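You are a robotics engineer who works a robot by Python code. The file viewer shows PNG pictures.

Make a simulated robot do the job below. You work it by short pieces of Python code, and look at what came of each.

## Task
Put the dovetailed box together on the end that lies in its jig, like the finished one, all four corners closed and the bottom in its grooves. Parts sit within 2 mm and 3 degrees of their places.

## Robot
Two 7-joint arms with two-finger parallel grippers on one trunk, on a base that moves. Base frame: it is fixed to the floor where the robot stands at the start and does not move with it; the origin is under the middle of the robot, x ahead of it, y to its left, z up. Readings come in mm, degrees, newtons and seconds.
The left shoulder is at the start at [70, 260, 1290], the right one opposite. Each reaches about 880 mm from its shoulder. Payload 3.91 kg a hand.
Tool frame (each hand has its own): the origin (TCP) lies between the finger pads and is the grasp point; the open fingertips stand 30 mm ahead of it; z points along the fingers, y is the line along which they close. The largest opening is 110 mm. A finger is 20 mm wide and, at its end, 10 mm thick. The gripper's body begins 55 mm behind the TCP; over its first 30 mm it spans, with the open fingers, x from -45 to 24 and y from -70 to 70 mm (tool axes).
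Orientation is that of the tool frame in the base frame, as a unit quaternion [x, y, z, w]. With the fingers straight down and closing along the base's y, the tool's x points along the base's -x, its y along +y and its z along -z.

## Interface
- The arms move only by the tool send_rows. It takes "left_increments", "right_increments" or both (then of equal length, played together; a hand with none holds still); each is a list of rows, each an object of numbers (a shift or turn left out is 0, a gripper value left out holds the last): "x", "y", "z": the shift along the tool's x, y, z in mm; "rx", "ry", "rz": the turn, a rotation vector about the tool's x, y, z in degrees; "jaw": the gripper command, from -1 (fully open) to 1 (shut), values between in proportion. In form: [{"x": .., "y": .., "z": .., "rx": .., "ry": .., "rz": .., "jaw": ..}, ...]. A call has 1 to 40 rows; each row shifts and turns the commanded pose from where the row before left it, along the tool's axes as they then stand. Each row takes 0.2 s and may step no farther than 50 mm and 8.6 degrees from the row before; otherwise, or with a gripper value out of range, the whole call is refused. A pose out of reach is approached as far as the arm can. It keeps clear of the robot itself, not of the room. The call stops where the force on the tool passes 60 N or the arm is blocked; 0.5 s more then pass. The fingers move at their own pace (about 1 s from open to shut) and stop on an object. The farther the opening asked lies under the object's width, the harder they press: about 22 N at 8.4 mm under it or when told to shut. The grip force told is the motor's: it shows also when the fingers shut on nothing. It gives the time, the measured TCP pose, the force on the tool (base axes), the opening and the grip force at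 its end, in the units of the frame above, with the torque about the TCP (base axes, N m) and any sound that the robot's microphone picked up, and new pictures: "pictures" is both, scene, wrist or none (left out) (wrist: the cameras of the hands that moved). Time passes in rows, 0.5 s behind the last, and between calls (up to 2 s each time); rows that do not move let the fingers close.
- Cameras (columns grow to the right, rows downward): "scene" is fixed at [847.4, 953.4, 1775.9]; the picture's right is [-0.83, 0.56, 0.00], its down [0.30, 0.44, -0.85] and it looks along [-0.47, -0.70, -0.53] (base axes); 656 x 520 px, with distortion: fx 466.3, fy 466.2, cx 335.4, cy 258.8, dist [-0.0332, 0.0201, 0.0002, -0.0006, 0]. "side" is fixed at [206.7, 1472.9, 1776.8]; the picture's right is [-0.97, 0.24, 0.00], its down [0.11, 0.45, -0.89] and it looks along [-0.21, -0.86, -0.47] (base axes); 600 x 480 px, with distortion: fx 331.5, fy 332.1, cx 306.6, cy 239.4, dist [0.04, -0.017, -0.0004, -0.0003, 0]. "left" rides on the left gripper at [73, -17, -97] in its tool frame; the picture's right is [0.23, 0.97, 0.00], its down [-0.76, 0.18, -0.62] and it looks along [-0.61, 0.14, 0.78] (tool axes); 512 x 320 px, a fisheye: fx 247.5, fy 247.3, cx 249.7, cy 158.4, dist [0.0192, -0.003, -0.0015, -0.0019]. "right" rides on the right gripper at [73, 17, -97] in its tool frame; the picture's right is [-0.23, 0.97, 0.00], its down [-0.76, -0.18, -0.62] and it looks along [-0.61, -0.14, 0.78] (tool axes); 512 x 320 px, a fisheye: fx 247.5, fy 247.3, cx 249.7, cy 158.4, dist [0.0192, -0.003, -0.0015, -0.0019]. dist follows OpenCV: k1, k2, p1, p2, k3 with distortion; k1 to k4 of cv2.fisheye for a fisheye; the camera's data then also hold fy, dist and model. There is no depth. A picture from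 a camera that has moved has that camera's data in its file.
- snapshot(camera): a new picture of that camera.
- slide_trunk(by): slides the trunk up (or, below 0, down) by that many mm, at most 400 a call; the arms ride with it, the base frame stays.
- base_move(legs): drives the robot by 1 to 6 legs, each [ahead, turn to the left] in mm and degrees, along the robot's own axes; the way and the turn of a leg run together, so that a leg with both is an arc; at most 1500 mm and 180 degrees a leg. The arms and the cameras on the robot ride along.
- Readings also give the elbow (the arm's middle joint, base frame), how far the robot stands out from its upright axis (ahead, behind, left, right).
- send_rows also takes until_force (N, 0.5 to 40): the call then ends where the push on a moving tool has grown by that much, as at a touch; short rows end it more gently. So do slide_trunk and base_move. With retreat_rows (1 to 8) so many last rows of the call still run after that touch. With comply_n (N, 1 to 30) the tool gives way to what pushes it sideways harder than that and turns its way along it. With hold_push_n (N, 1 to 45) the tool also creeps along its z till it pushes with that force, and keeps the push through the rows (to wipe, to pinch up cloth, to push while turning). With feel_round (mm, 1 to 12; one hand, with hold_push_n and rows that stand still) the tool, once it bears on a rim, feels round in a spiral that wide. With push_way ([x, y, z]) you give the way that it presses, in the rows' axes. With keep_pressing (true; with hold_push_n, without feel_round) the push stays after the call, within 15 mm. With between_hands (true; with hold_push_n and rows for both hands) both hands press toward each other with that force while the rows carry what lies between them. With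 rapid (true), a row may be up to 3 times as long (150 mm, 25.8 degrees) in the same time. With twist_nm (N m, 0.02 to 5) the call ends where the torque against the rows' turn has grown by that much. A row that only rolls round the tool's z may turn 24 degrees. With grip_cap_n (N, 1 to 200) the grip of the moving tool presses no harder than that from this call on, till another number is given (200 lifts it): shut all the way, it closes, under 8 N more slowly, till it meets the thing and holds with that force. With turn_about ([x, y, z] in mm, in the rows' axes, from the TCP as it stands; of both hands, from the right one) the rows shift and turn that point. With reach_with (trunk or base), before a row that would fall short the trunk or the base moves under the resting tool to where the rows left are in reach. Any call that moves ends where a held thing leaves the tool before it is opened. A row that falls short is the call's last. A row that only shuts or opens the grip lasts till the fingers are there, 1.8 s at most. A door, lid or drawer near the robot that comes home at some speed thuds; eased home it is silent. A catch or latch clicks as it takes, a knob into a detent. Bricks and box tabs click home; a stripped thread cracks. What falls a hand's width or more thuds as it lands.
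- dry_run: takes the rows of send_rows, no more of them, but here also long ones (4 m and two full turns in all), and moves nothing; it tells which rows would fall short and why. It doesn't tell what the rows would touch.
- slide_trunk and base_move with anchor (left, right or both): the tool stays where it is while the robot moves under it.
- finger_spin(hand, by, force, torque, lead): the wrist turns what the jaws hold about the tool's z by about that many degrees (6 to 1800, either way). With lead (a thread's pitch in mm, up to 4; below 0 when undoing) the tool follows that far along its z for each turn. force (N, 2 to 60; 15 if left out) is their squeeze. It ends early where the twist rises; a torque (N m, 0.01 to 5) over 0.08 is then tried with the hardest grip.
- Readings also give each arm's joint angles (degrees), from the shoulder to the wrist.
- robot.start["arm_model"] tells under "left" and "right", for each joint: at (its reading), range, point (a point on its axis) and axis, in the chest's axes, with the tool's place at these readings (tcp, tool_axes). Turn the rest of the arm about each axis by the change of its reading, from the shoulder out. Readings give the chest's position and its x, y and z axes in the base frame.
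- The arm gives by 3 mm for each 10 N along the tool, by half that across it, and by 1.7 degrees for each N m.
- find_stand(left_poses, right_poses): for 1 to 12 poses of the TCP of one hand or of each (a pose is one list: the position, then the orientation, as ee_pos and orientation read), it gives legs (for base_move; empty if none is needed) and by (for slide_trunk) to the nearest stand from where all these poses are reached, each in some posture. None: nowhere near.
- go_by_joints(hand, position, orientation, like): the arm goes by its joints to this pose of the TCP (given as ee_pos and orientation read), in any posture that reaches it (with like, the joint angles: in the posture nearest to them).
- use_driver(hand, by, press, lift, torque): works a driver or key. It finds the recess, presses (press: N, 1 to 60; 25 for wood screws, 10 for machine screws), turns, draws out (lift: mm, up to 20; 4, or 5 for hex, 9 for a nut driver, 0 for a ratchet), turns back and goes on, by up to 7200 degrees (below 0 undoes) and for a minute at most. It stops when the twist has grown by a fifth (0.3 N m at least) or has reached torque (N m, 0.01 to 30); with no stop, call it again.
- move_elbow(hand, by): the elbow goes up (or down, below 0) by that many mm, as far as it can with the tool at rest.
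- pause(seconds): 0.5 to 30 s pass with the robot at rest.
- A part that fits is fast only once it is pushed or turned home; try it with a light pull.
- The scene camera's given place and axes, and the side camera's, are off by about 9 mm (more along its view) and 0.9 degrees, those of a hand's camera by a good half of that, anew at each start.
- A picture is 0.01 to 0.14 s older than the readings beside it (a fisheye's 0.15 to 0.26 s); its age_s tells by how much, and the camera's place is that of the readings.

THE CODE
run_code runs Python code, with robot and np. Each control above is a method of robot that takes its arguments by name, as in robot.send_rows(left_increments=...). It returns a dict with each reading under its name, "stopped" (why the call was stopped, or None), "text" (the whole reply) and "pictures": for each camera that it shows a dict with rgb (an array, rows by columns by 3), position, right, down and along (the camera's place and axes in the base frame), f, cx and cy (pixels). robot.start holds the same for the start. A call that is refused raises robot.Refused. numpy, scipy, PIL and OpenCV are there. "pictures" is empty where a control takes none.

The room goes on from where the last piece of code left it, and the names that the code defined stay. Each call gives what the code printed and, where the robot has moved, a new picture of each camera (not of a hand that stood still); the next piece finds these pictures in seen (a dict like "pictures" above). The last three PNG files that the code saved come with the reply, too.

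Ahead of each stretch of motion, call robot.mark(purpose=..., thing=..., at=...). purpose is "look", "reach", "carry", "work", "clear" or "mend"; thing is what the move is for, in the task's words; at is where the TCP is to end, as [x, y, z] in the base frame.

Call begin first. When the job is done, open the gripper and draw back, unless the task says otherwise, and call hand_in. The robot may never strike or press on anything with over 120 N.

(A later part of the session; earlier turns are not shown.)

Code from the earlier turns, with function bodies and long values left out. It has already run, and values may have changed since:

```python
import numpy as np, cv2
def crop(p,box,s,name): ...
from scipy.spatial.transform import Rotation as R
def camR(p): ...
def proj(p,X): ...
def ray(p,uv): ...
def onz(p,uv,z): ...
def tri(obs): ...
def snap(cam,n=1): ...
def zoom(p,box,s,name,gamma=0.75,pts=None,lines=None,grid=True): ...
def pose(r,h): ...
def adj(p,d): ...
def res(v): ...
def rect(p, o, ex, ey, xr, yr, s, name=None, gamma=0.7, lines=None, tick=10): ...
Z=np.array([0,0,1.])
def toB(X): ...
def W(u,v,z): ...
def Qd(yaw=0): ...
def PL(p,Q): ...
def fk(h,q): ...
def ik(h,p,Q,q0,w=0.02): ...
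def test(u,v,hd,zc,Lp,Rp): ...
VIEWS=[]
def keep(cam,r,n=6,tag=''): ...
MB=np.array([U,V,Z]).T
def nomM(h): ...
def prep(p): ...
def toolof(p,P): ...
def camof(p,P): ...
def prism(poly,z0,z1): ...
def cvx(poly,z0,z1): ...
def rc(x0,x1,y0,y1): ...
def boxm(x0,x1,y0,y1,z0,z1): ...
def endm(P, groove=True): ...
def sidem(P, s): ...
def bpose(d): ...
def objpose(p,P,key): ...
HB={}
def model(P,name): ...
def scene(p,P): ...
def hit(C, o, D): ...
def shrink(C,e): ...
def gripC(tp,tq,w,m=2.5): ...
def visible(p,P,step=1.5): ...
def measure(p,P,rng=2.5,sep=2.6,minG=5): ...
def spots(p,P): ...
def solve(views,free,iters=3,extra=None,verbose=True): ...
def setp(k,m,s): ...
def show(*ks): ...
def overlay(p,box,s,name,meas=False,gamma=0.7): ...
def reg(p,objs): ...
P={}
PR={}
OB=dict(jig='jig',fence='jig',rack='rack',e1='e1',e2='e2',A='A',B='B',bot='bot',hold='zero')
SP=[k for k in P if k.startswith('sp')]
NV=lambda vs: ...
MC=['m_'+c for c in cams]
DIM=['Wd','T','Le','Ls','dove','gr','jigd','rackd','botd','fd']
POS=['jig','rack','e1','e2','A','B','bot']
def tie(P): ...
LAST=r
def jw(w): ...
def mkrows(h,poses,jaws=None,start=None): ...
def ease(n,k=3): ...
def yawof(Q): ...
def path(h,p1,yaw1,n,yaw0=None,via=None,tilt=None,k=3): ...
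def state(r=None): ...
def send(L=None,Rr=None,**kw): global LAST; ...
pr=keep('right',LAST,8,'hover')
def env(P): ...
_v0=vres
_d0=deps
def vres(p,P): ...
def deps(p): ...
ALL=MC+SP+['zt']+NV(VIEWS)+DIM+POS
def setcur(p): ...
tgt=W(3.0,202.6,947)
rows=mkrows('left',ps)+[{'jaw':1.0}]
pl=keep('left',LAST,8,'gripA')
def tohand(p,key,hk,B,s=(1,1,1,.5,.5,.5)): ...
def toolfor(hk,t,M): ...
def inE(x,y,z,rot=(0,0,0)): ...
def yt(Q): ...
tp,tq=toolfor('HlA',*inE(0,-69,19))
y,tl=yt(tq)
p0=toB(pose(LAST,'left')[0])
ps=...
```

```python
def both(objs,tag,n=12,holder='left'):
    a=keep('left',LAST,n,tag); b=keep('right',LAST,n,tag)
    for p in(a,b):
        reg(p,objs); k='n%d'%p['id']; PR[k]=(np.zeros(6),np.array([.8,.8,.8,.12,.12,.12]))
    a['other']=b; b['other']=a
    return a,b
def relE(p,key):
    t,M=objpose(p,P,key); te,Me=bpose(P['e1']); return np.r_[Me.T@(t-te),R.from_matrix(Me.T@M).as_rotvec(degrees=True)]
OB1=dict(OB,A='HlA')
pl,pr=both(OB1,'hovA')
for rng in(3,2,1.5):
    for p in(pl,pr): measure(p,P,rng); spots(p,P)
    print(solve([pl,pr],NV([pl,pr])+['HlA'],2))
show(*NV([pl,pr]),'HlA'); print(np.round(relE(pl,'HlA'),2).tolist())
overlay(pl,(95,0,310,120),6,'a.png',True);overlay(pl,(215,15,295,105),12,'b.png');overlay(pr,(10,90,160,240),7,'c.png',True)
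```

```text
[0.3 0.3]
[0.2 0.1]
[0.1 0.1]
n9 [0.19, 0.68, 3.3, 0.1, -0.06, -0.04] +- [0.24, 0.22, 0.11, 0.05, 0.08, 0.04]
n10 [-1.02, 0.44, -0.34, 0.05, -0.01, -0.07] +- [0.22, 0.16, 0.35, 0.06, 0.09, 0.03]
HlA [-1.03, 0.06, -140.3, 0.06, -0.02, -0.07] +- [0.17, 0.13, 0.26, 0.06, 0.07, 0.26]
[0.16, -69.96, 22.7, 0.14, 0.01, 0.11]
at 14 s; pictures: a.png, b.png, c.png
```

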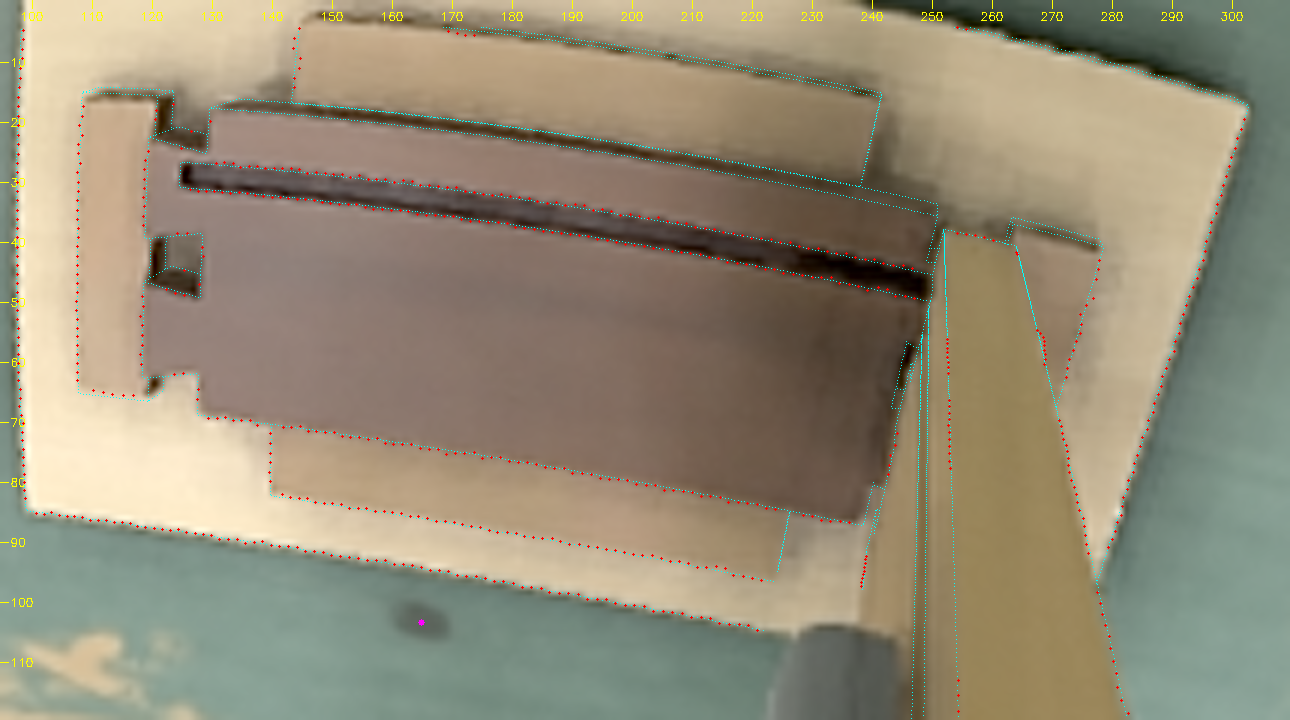

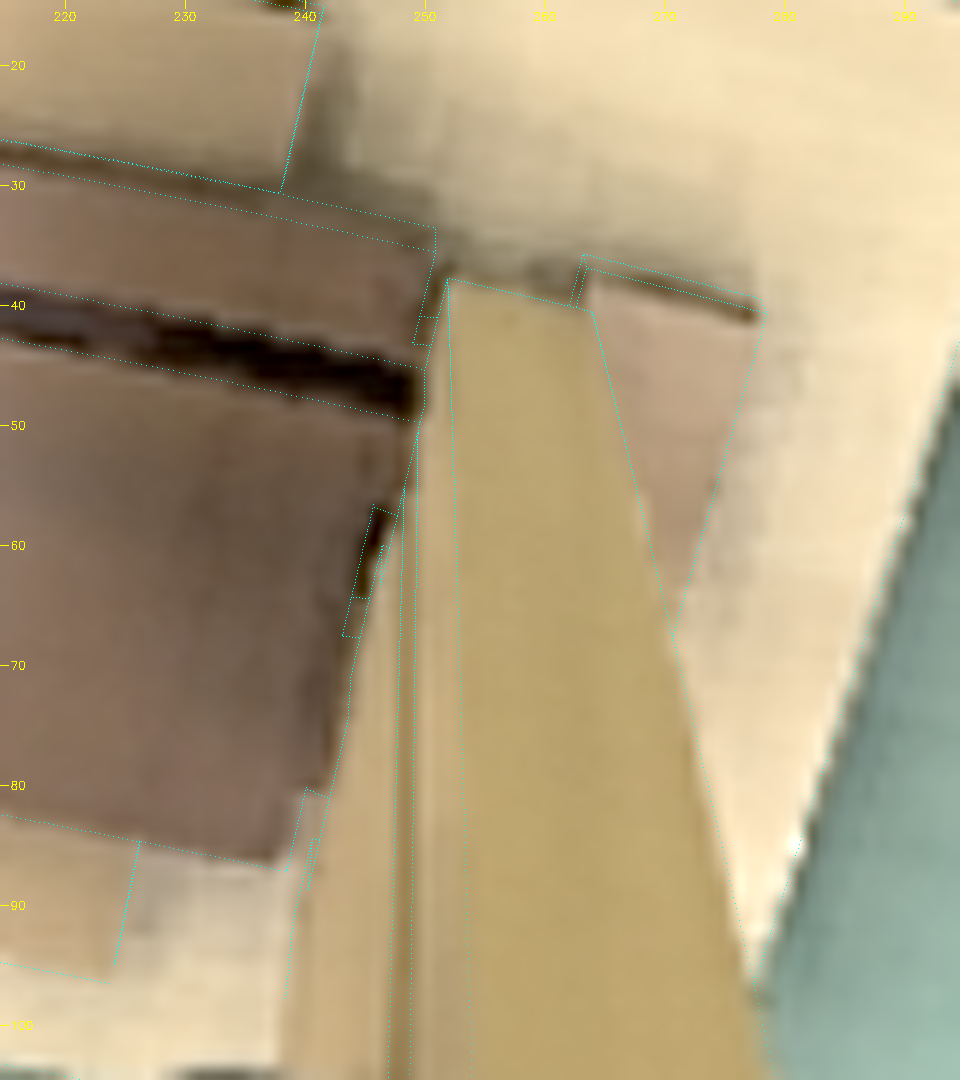

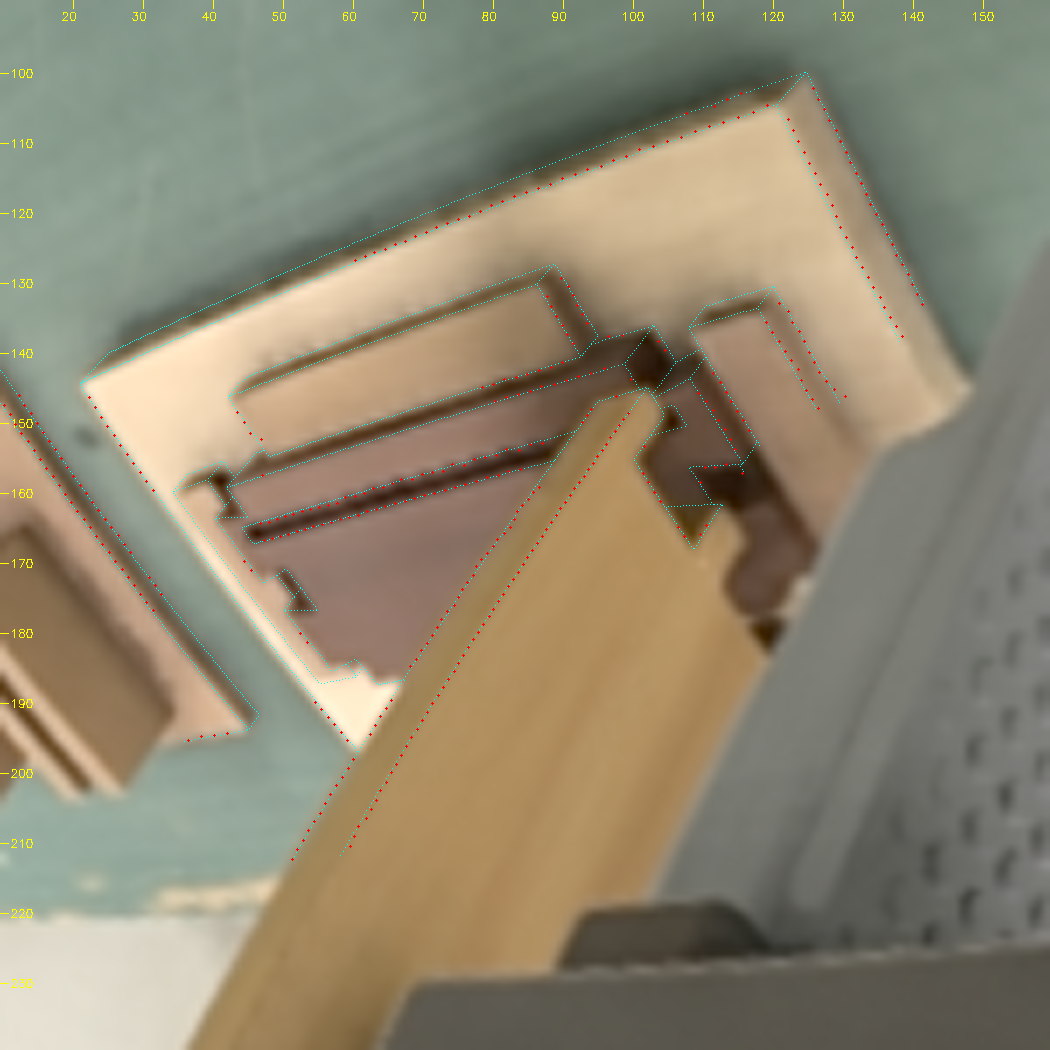

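```python
for p in VIEWS:
    if 'tp' in p: PR['n%d'%p['id']]=(np.zeros(6),np.array([.9,.9,.9,.12,.12,.12]))
    p['sig']=0.8
VIEWS[8]['objs']['A']='HlA'
ALL=MC+SP+['zt']+NV(VIEWS)+DIM+POS+['HlA']
PR['HlA']=(PR['HlA'][0],np.array([2,2,2,.5,.5,.5]))
def tie2(P):
    t,M=objpose(VIEWS[8],P,'HlA'); return np.r_[tie(P),(t[2]-P['rack'][2])/0.15]
for rng in(1.5,1.5):
    for p in VIEWS[6:]: measure(p,P,rng); spots(p,P)
    print(solve(VIEWS,ALL,2,tie2))
show(*MC,'zt',*DIM,*POS,*NV(VIEWS),'HlA'); print(np.round(relE(pl,'HlA'),2).tolist())
for p in VIEWS:
    if 'tp' in p: print(p['id'],p['cam'],toB(p['tp']),p['tq'].inv().apply(p['position']-p['tp']),toB(toolof(p,P)[0])-toB(p['tp']))
```

```text
[0.2 0.2 0.1 0.2 0.1 0.1 0.1 0.1 0.1 0.1 0.1 0.2]
[0.2 0.2 0.1 0.2 0.1 0.1 0.1 0.1 0.1 0.1 0.1 0.1]
m_scene [1.52, -0.25, -2.47, -0.47, 0.35, 0.24] +- [2.3, 2.15, 3.15, 0.08, 0.09, 0.12]
m_side [0.15, 0.22, 2.02, -0.29, 0.16, 0.25] +- [3.84, 3.61, 5.46, 0.13, 0.14, 0.24]
m_left [-0.99, 0.44, -0.94, -0.3, -0.11, -0.12] +- [0.49, 0.86, 1.08, 0.07, 0.08, 0.08]
m_right [0.13, 2.76, 12.3, -0.26, -0.55, -0.18] +- [0.64, 1.01, 1.15, 0.1, 0.09, 0.09]
zt [799.4] +- [1.24]
Wd [57.77] +- [0.13]
T [11.71] +- [0.05]
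Le [149.74] +- [0.25]
Ls [188.69] +- [0.44]
dove [6.07, 4.16, 20.79, 22.83] +- [0.12, 0.12, 0.09, 0.11]
gr [14.12, 18.94, 5.0, 68.22] +- [0.09, 0.09, 1.5, 0.26]
jigd [59.69, 109.73, 11.69] +- [0.12, 0.17, 0.14]
rackd [89.21, 89.25, 6.0] +- [0.33, 0.2, 0.43]
botd [3.92, 136.03, 172.03] +- [1.0, 4.06, 5.0]
fd [6.64, 30.0, 45.6, 49.76, 76.03, 91.64, 29.03] +- [0.11, 2.0, 0.15, 0.12, 0.15, 0.15, 0.18]
jig [5.59, -1.83, 811.11, 0.0, 0.0, -0.6] +- [0.37, 0.35, 1.23, 0.0, 0.0, 0.1]
rack [47.86, 247.21, 805.39, 0.0, 0.0, -0.58] +- [0.59, 0.53, 1.22, 0.0, 0.0, 0.16]
e1 [5.48, -1.92, 811.16, 0.0, 0.0, -0.59] +- [0.36, 0.35, 1.23, 0.0, 0.0, 0.1]
e2 [165.25, -263.19, 799.4, 0.0, 0.0, 89.49] +- [0.6, 0.61, 1.24, 0.0, 0.0, 0.17]
A [2.72, 202.84, 805.4, 0.01, -0.05, -0.6] +- [0.6, 0.52, 1.22, 0.1, 0.13, 0.18]
B [3.59, 292.89, 805.38, -0.07, -0.04, -0.65] +- [0.6, 0.6, 1.22, 0.1, 0.08, 0.15]
bot [107.95, 244.97, 805.39, -0.02, -0.0, -0.02] +- [1.4, 2.1, 1.22, 0.29, 0.54, 0.88]
n0 [-0.91, 0.83, 0.34, 0.01, 0.08, 0.02] +- [0.73, 0.7, 0.63, 0.08, 0.09, 0.07]
n1 [-0.79, 0.09, 0.13, -0.01, 0.05, 0.03] +- [0.67, 0.7, 0.65, 0.09, 0.1, 0.08]
n2 [0.02, -0.98, -1.27, -0.01, 0.02, -0.02] +- [0.68, 0.62, 0.48, 0.08, 0.09, 0.06]
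n3 [1.01, -0.06, -0.46, -0.06, -0.05, -0.01] +- [0.71, 0.73, 0.61, 0.09, 0.1, 0.07]
n6 [-0.56, -0.14, -0.48, -0.02, 0.08, 0.04] +- [0.55, 0.56, 0.45, 0.07, 0.08, 0.06]
n7 [0.5, 0.19, 0.44, 0.01, -0.01, -0.01] +- [0.62, 0.61, 0.58, 0.09, 0.1, 0.07]
n8 [0.05, 0.02, -0.7, 0.04, 0.03, -0.05] +- [0.55, 0.55, 0.45, 0.07, 0.08, 0.06]
n9 [0.14, 0.58, 2.28, 0.06, -0.0, -0.01] +- [0.52, 0.53, 0.49, 0.08, 0.09, 0.07]
n10 [-0.56, 0.35, -0.27, 0.0, -0.01, -0.03] +- [0.62, 0.61, 0.59, 0.09, 0.1, 0.07]
HlA [-0.8, 0.34, -139.95, 0.08, -0.1, -0.02] +- [0.48, 0.46, 1.21, 0.09, 0.09, 0.28]
[0.2, -69.93, 22.58, 0.09, -0.03, 0.09]
0 left [-290.6  181.3 1160.5] [ 73.  -15.7 -98.6] [-1.4  1.   0.9]
1 right [-184.2 -100.3 1091.9] [ 71.4  17.  -95.3] [-0.2  0.  -0.6]
2 left [ -70.6   94.  1160.8] [ 73.1 -15.1 -97.8] [ 0.3 -0.1 -1. ]
3 right [ -70.2 -207.  1091.4] [ 73.   16.1 -96.2] [ 1.  -0.  -0.7]
6 left [  -1.1  203.8 1047.7] [ 72.  -15.1 -99.6] [-0.9 -1.   0.6]
7 right [  69.3 -260.4  945.8] [ 73.6  16.7 -96.2] [0.7 0.5 0. ]
8 left [  3.9 202.9 945.5] [ 72.4 -17.4 -98.5] [-0.2  0.2 -0.1]
9 left [  6.4 -73.2 970.9] [ 72.  -18.  -98.3] [-0.4  1.   2.8]
10 right [  71.9 -259.7  945.4] [ 71.7  18.2 -97.7] [-1.1 -0.3 -0. ]
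at 14 s; pictures: none, as the robot has not moved
```

```python
def rel_rows(p,tp1,tq1,n,k=1):
    tp,tq=toolof(p,P); dr=(tq1*tq.inv()).as_rotvec()
    return mkrows(p['cam'],[(tp+(tp1-tp)*t,R.from_rotvec(dr*t)*tq) for t in ease(n,k)],start=(tp,tq))
def look(objs,hk,tag,free=(),n=12,rngs=(2.5,1.5,1.2),extra=None):
    global pl,pr
    a0,b0=pl,pr
    pl,pr=both(objs,tag,n)
    for p,q in((pl,a0),(pr,b0)):
        k='n%d'%p['id']; PR[k]=(P['n%d'%q['id']]*np.array([.5,.5,.8,.5,.5,.5]),np.array([1,1,1,.12,.12,.12])); P[k]=PR[k][0].copy()
    for rng in rngs:
        for p in(pl,pr): measure(p,P,rng); spots(p,P)
        e=solve([pl,pr],NV([pl,pr])+([hk] if hk else [])+list(free),2,extra)
    print(e); show(*NV([pl,pr]),*([hk] if hk else []),*free)
    if hk: print('rel',np.round(relE(pl,hk),2).tolist())
    print('tools',np.round(toB(toolof(pl,P)[0]),2).tolist(),np.round(toB(toolof(pr,P)[0]),2).tolist())
PR['HlA']=(P['HlA'].copy(),np.array([.3,.3,.3,.1,.1,.2]))
tp,tq=toolfor('HlA',*inE(0,-69.25,14.0))
robot.mark(purpose='carry',thing='the first side',at=tp.tolist())
rows=rel_rows(pl,tp,tq,3); print(rows)
send(rows)
look(OB1,'HlA','nearA')
overlay(pl,(215,15,295,105),12,'b.png');overlay(pr,(70,115,150,200),12,'c.png')
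```

```text
[{'x': -0.026320697276085995, 'y': -0.2270841600597394, 'z': 2.145690451995803, 'rx': -0.023318544748713692, 'ry': -0.008775069179880272, 'rz': 0.023536466234310195}, {'x': -0.05217108817172525, 'y': -0.45589328551989927, 'z': 4.291203739318517, 'rx': -0.04663708949742738, 'ry': -0.017550138359760537, 'rz': 0.047072932468627954}, {'x': -0.025616341510716515, 'y': -0.229671789028498, 'z': 2.1454235439682177, 'rx': -0.023318544748713674, 'ry': -0.00877506917988025, 'rz': 0.023536466234310195}]
left uvz [6.01, -71.0, 962.5] yaw 179.60 tilt [-0.02, 0.11] F [0.9, 0.1, -0.7] T [0.01, 0.01, -0.01] w 11.2 22.5 [96.0, -5.0, -112.0, 99.0, -66.0, 3.0, 12.0]
right uvz [71.76, -259.74, 945.4] yaw -179.93 tilt [-0.04, 0.23] F [0.4, 0.7, -0.7] T [0.02, -0.0, -0.03] w 86.1 0.1 [94.0, 28.0, -114.0, 105.0, -68.0, -2.0, -13.0]
stopped None t 14.9 []
[0.1 0.1]
n11 [-0.35, -0.41, 0.17, 0.17, -0.08, -0.09] +- [0.23, 0.2, 0.11, 0.05, 0.08, 0.04]
n12 [-0.41, 0.45, -0.37, 0.05, -0.05, -0.08] +- [0.23, 0.16, 0.37, 0.06, 0.09, 0.03]
HlA [-0.84, 0.29, -140.02, 0.06, -0.11, -0.1] +- [0.16, 0.1, 0.19, 0.04, 0.06, 0.17]
rel [-0.59, -68.92, 12.23, 0.22, -0.0, -0.05]
tools [5.28, -71.5, 963.41] [70.78, -259.97, 945.24]
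at 15 s; pictures: scene, left, side, b.png, c.png
```

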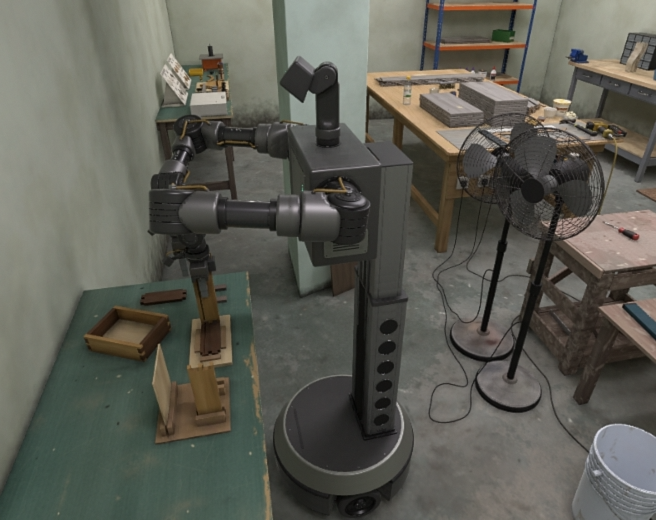

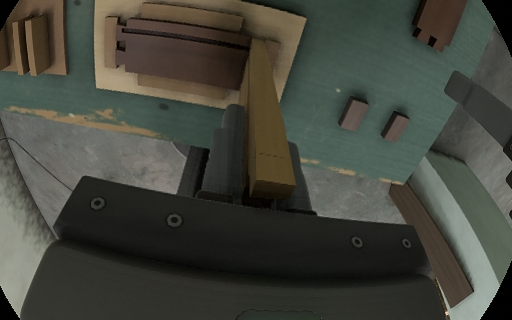

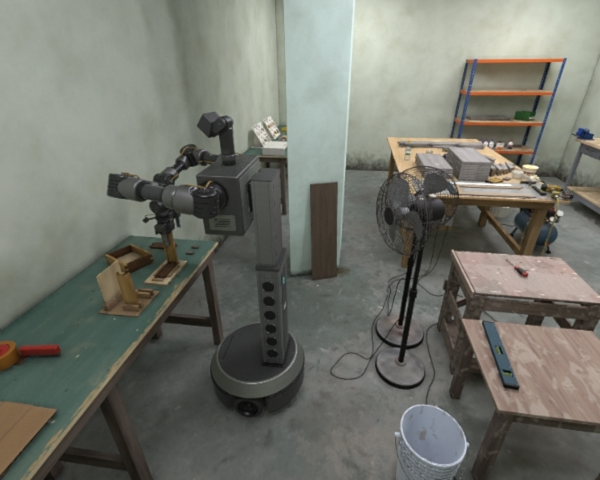

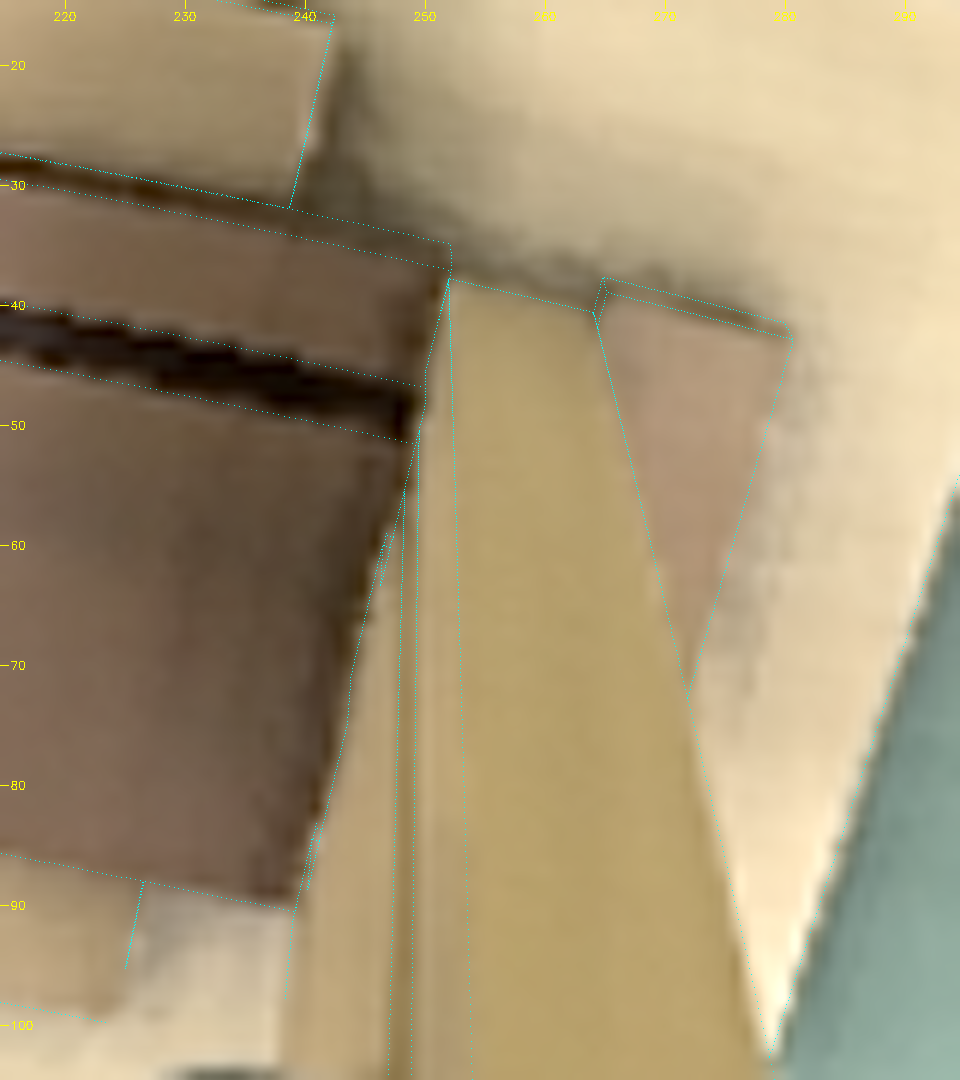

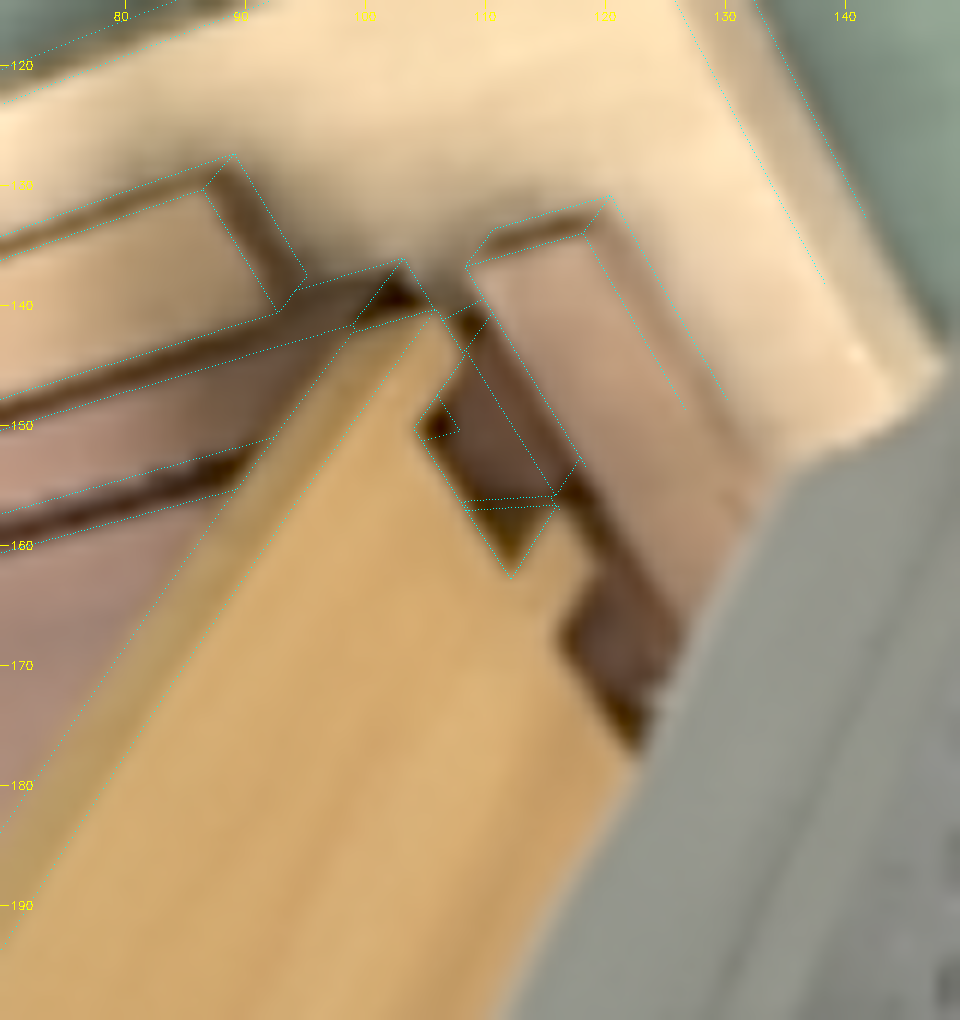

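```python
robot.mark(purpose='work',thing='the first side',at=(toolof(pl,P)[0]-Z*12).tolist())
rows=[dict(x=0.55,y=0.3,z=0.0)]+[dict(z=1.0)]*3+[dict(z=1.5)]*4
send(rows,until_force=6)
look(OB1,'HlA','inA')
overlay(pl,(215,15,295,105),12,'b.png');overlay(pr,(70,115,150,200),12,'c.png')
```

```text
left uvz [6.83, -70.36, 954.3] yaw 179.60 tilt [-0.02, 0.11] F [-0.4, -0.1, -1.1] T [-0.01, 0.02, 0.05] w 11.2 21.8 [95.0, -6.0, -113.0, 98.0, -66.0, 2.0, 12.0]
right uvz [71.76, -259.74, 945.4] yaw -179.93 tilt [-0.04, 0.23] F [-0.5, 0.2, -0.2] T [0.02, -0.01, -0.03] w 86.1 0.0 [94.0, 28.0, -114.0, 105.0, -68.0, -2.0, -13.0]
stopped None t 17.0 []
[0.1 0.1]
n13 [-0.63, -0.61, 0.09, 0.12, -0.14, -0.13] +- [0.21, 0.17, 0.1, 0.04, 0.07, 0.04]
n14 [-0.57, 0.43, -0.37, 0.06, -0.08, -0.04] +- [0.23, 0.16, 0.39, 0.06, 0.09, 0.03]
HlA [-0.77, 0.39, -139.87, 0.09, -0.09, -0.05] +- [0.18, 0.13, 0.21, 0.05, 0.07, 0.17]
rel [0.91, -69.26, 3.51, 0.23, -0.11, -0.02]
tools [6.39, -71.92, 954.55] [70.68, -260.04, 945.25]
at 17 s; pictures: scene, left, side, b.png, c.png
```

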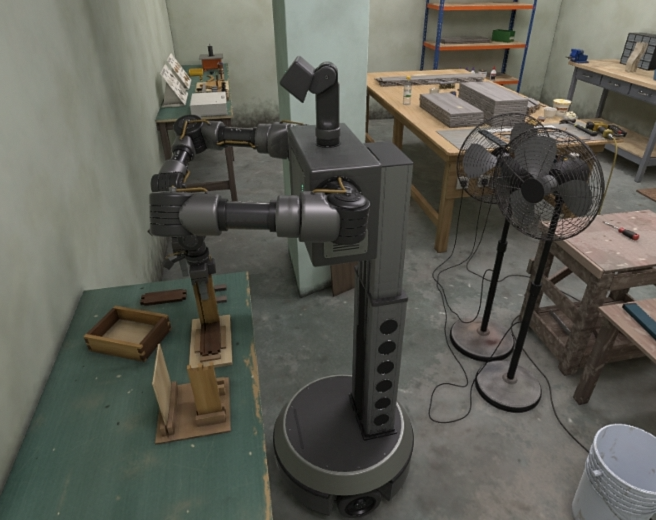

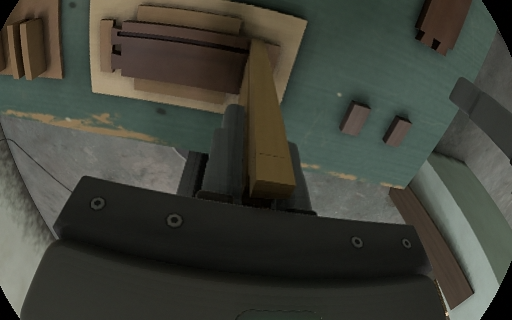

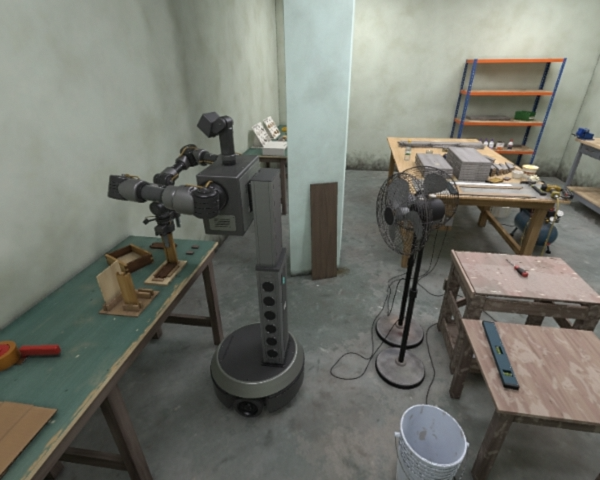

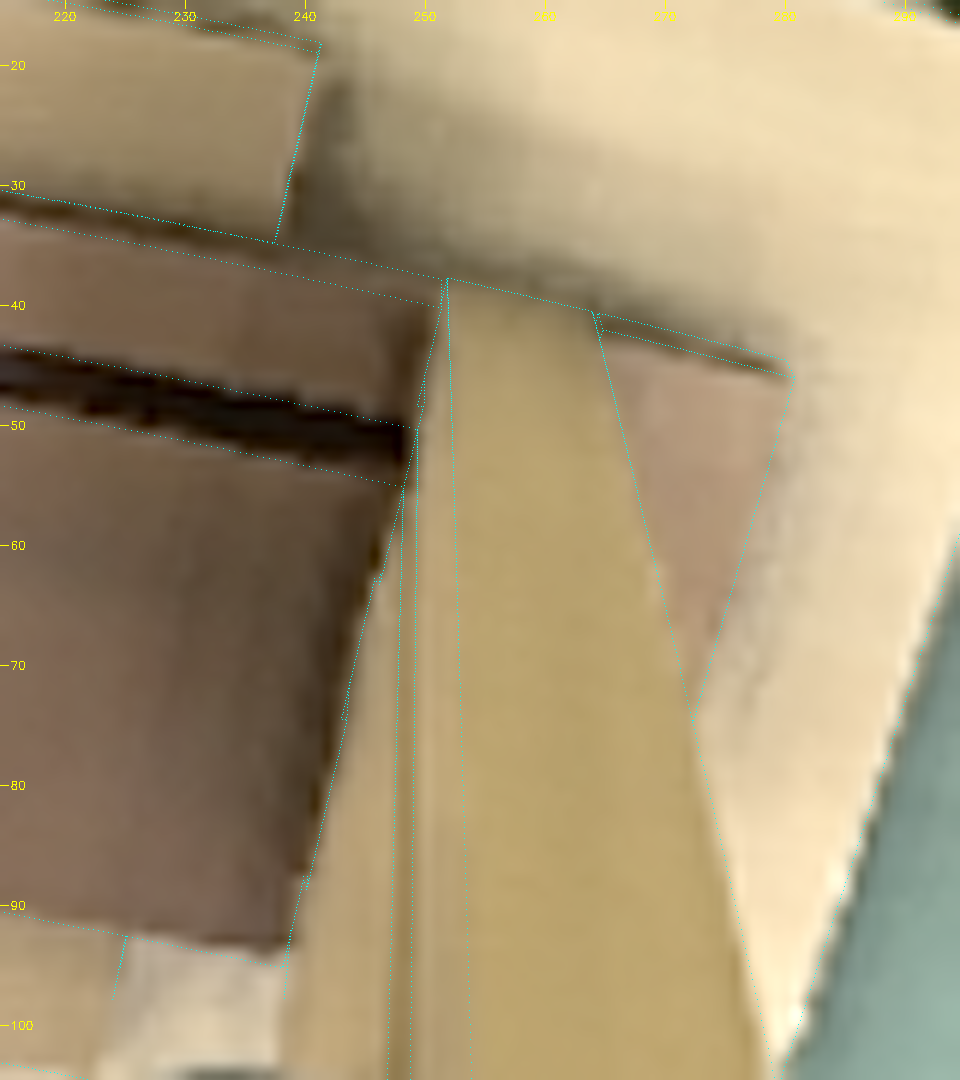

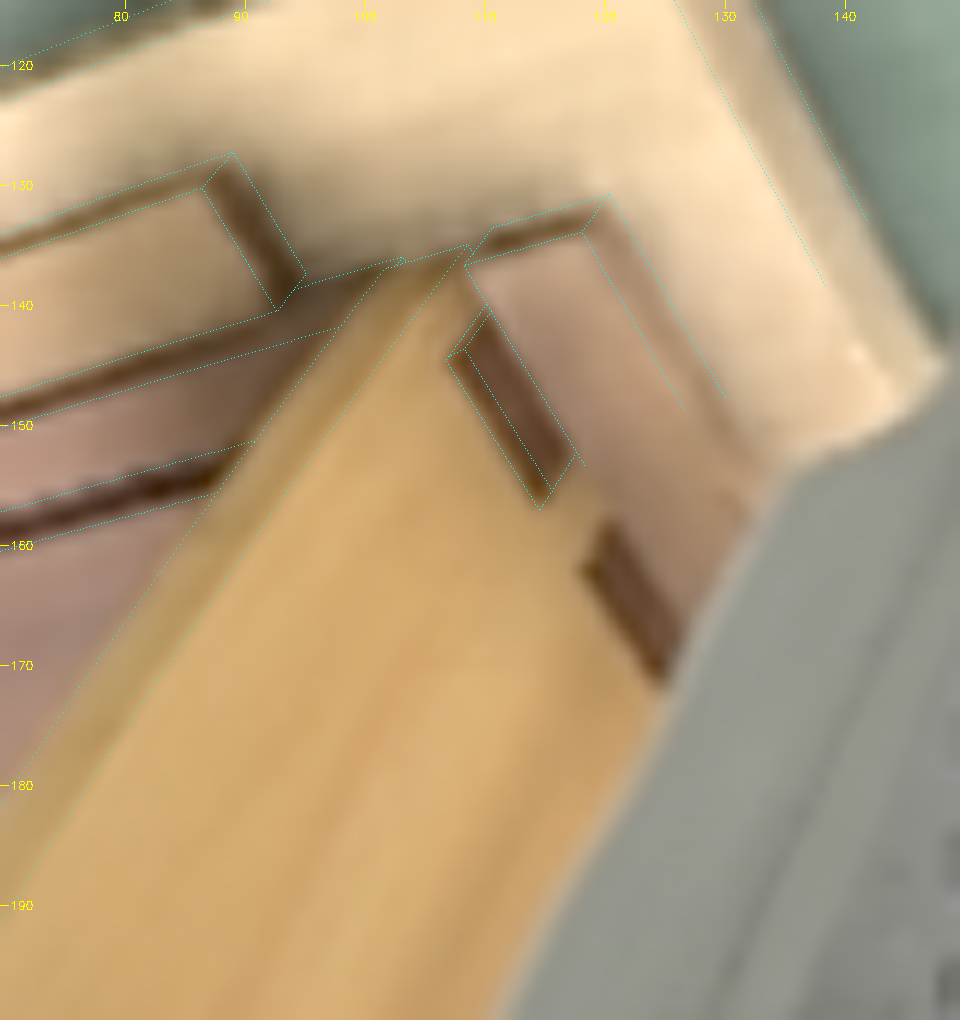

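```python
robot.mark(purpose='work',thing='the first side',at=(toolof(pl,P)[0]-Z*3.5).tolist())
rows=[dict(x=-0.4,z=1.2)]*2+[dict(z=1.2)]*9
send(rows,until_force=22)
look(OB1,'HlA','pressA')
overlay(pl,(215,15,315,205),5,'b.png');overlay(pr,(70,115,150,200),12,'c.png')
```

```text
left uvz [5.77, -71.2, 948.6] yaw 179.49 tilt [-0.09, -0.13] F [0.2, 0.3, 20.8] T [0.07, 0.01, 0.03] w 11.6 21.9 [95.0, -6.0, -113.0, 98.0, -66.0, 2.0, 11.0]
right uvz [68.77, -259.52, 944.8] yaw -179.93 tilt [-0.13, 0.09] F [0.4, 0.1, -0.4] T [-0.01, 0.04, -0.02] w 86.1 0.1 [94.0, 28.0, -114.0, 105.0, -68.0, -2.0, -13.0]
stopped None t 19.5 []
[0.1 0.1]
n15 [-0.15, -0.27, 2.12, 0.22, -0.15, -0.03] +- [0.21, 0.17, 0.1, 0.04, 0.07, 0.04]
n16 [0.29, 0.32, 0.68, 0.1, -0.13, -0.11] +- [0.23, 0.17, 0.39, 0.06, 0.09, 0.03]
HlA [-0.9, 0.41, -139.59, 0.1, -0.15, -0.06] +- [0.18, 0.13, 0.2, 0.05, 0.06, 0.17]
rel [0.05, -69.24, 0.28, 0.23, -0.35, 0.01]
tools [5.23, -71.89, 951.03] [69.11, -259.86, 945.75]
at 19 s; pictures: scene, left, side, b.png, c.png
```

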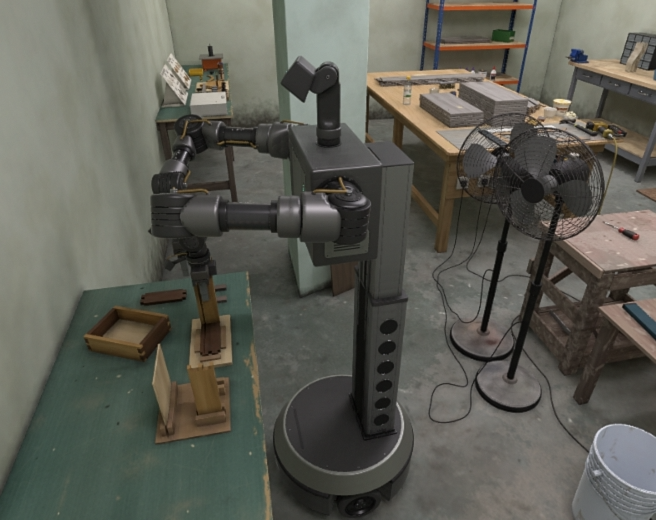

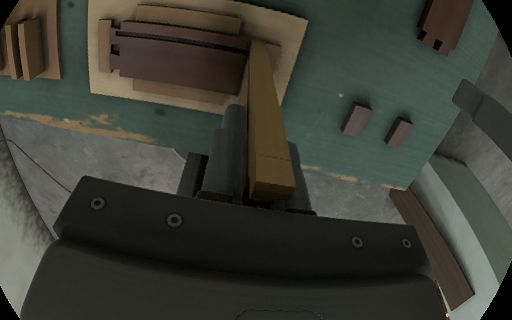

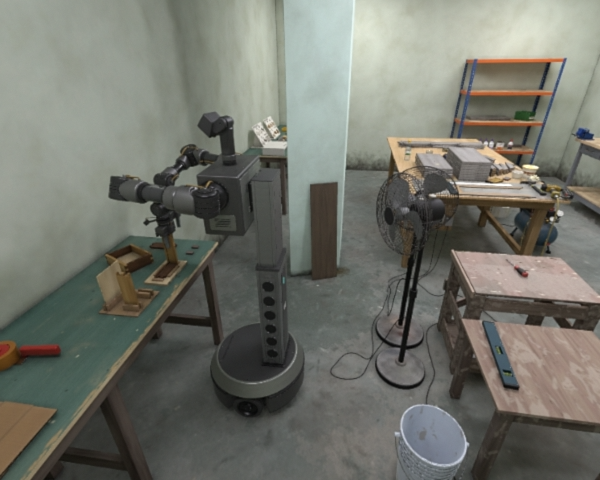

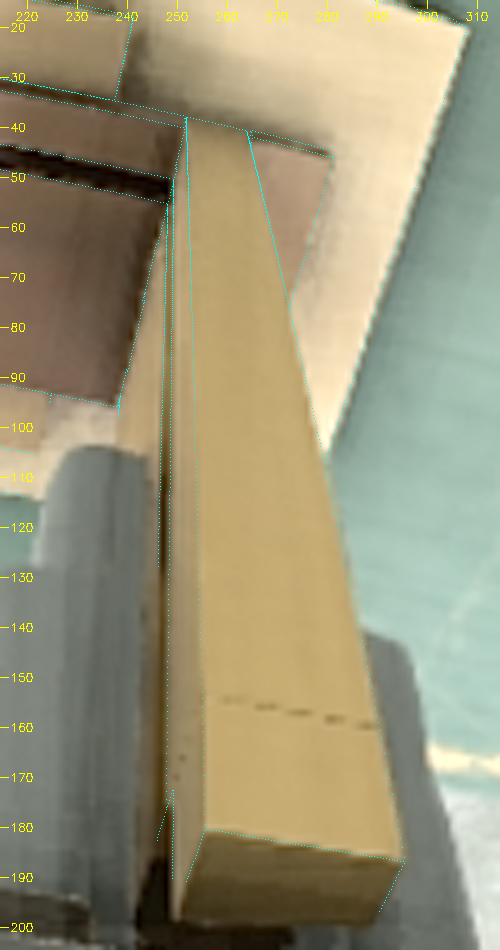

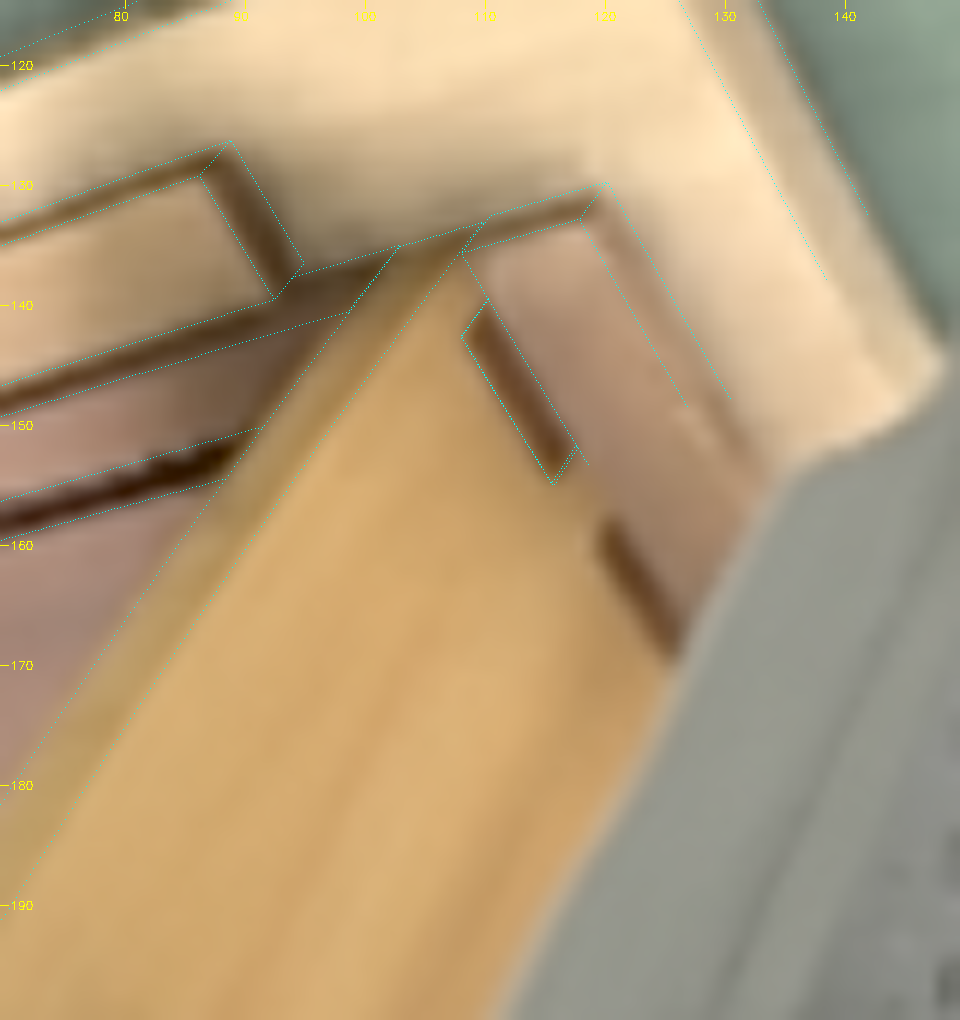

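```python
robot.mark(purpose='work',thing='the first side',at=(toolof(pl,P)[0]+Z*1.5).tolist())
send([dict(z=-3.0),dict(z=-4.0),dict(z=-2.5),dict(z=-1.7),{},{},{}])
setp('e1b',P['e1'],[1,1,2,1,1,1])
look(dict(OB1,e1='e1b'),'HlA','pullA',free=['e1b'])
show('e1')
overlay(pl,(85,0,315,125),5,'b.png');overlay(pr,(70,115,150,200),12,'c.png')
```

```text
left uvz [6.83, -70.36, 951.9] yaw 179.35 tilt [-0.13, 0.09] F [-0.5, -0.4, -1.0] T [0.04, 0.05, 0.01] w 11.6 22.2 [95.0, -5.0, -113.0, 98.0, -66.0, 2.0, 12.0]
right uvz [70.57, -260.53, 945.5] yaw -179.93 tilt [-0.04, 0.23] F [-1.0, 0.5, -0.7] T [0.04, -0.0, 0.02] w 86.1 0.2 [94.0, 28.0, -114.0, 105.0, -68.0, -2.0, -13.0]
stopped None t 20.9 []
[0.1 0.1]
n17 [-0.59, -0.2, 0.49, 0.19, -0.15, 0.04] +- [0.24, 0.2, 0.11, 0.05, 0.08, 0.04]
n18 [0.45, 0.57, 0.23, 0.03, -0.12, -0.08] +- [0.23, 0.17, 0.39, 0.06, 0.09, 0.03]
HlA [-1.01, 0.45, -139.69, 0.14, -0.08, -0.02] +- [0.18, 0.12, 0.27, 0.05, 0.08, 0.17]
e1b [5.35, -1.4, 811.66, 0.66, 0.24, -0.59] +- [0.27, 0.39, 0.64, 0.56, 0.43, 0.2]
rel [0.03, -68.25, 1.63, 0.31, -0.07, 0.02]
tools [5.82, -71.03, 952.47] [70.56, -260.11, 945.52]
e1 [5.48, -1.92, 811.16, 0.0, 0.0, -0.59] +- [0.36, 0.35, 1.23, 0.0, 0.0, 0.1]
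at 21 s; pictures: scene, left, side, b.png, c.png
```

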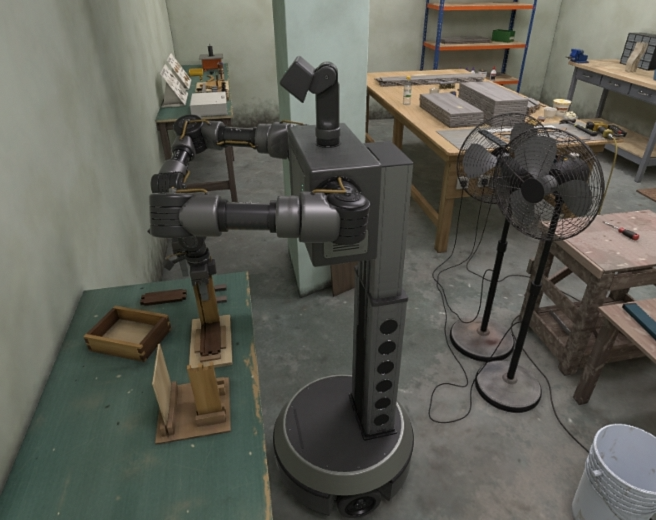

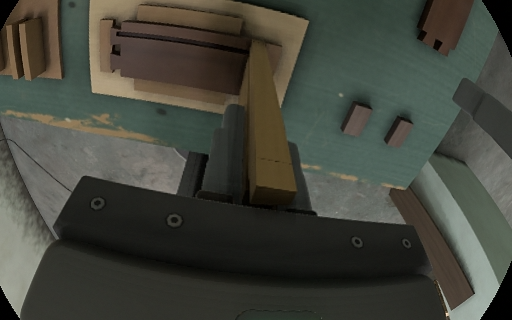

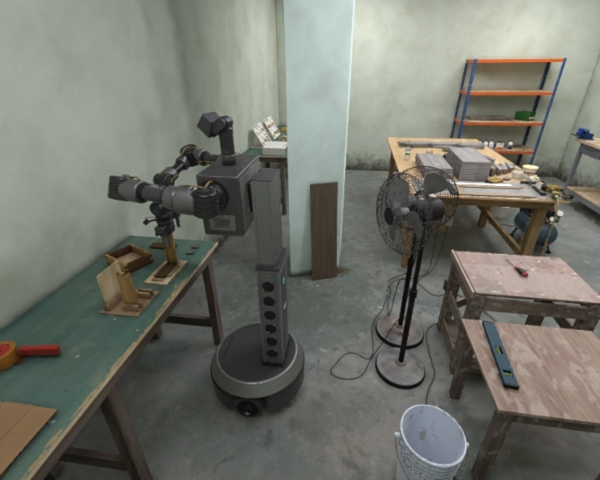

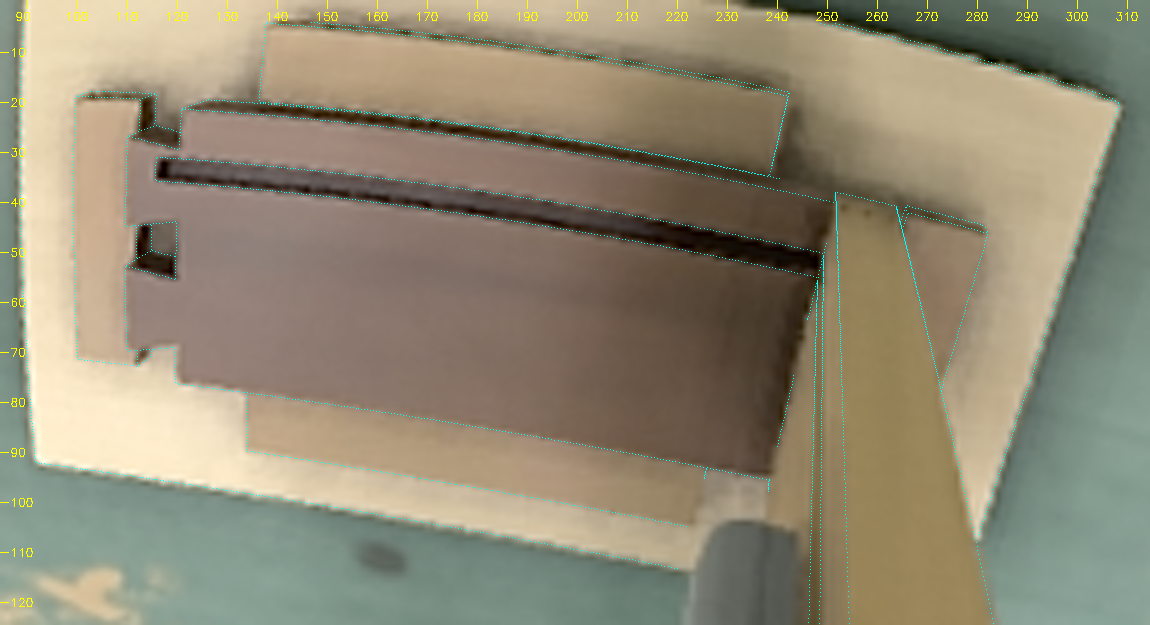

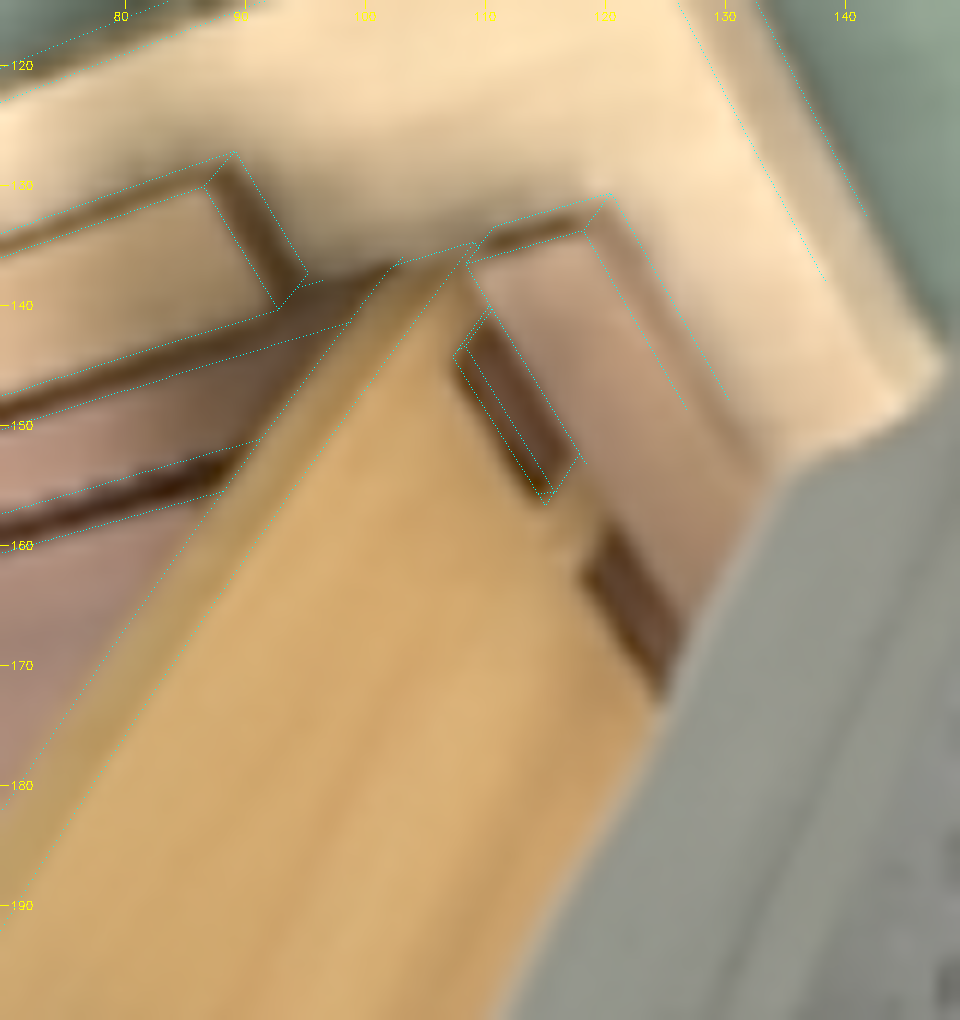

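```python
P['HlA'][2]+=2.5; PR['HlA']=(P['HlA'].copy(),np.array([.6,.3,3,.15,.4,.2]))
for p in(pl,pr): p['objs']['e1']='e1'
for rng in(4,2.5,1.5):
    for p in(pl,pr): measure(p,P,rng)
    solve([pl,pr],NV([pl,pr])+['HlA'],2)
show('HlA');print(np.round(relE(pl,'HlA'),2).tolist())
overlay(pl,(215,15,315,215),5,'b.png');overlay(pr,(70,115,150,200),12,'c.png')
```

```text
HlA [-1.11, 0.59, -137.34, 0.17, 0.03, 0.04] +- [0.23, 0.12, 0.34, 0.05, 0.11, 0.17]
[-0.03, -68.27, 3.82, 0.34, 0.08, 0.06]
at 21 s; pictures: b.png, c.png
```

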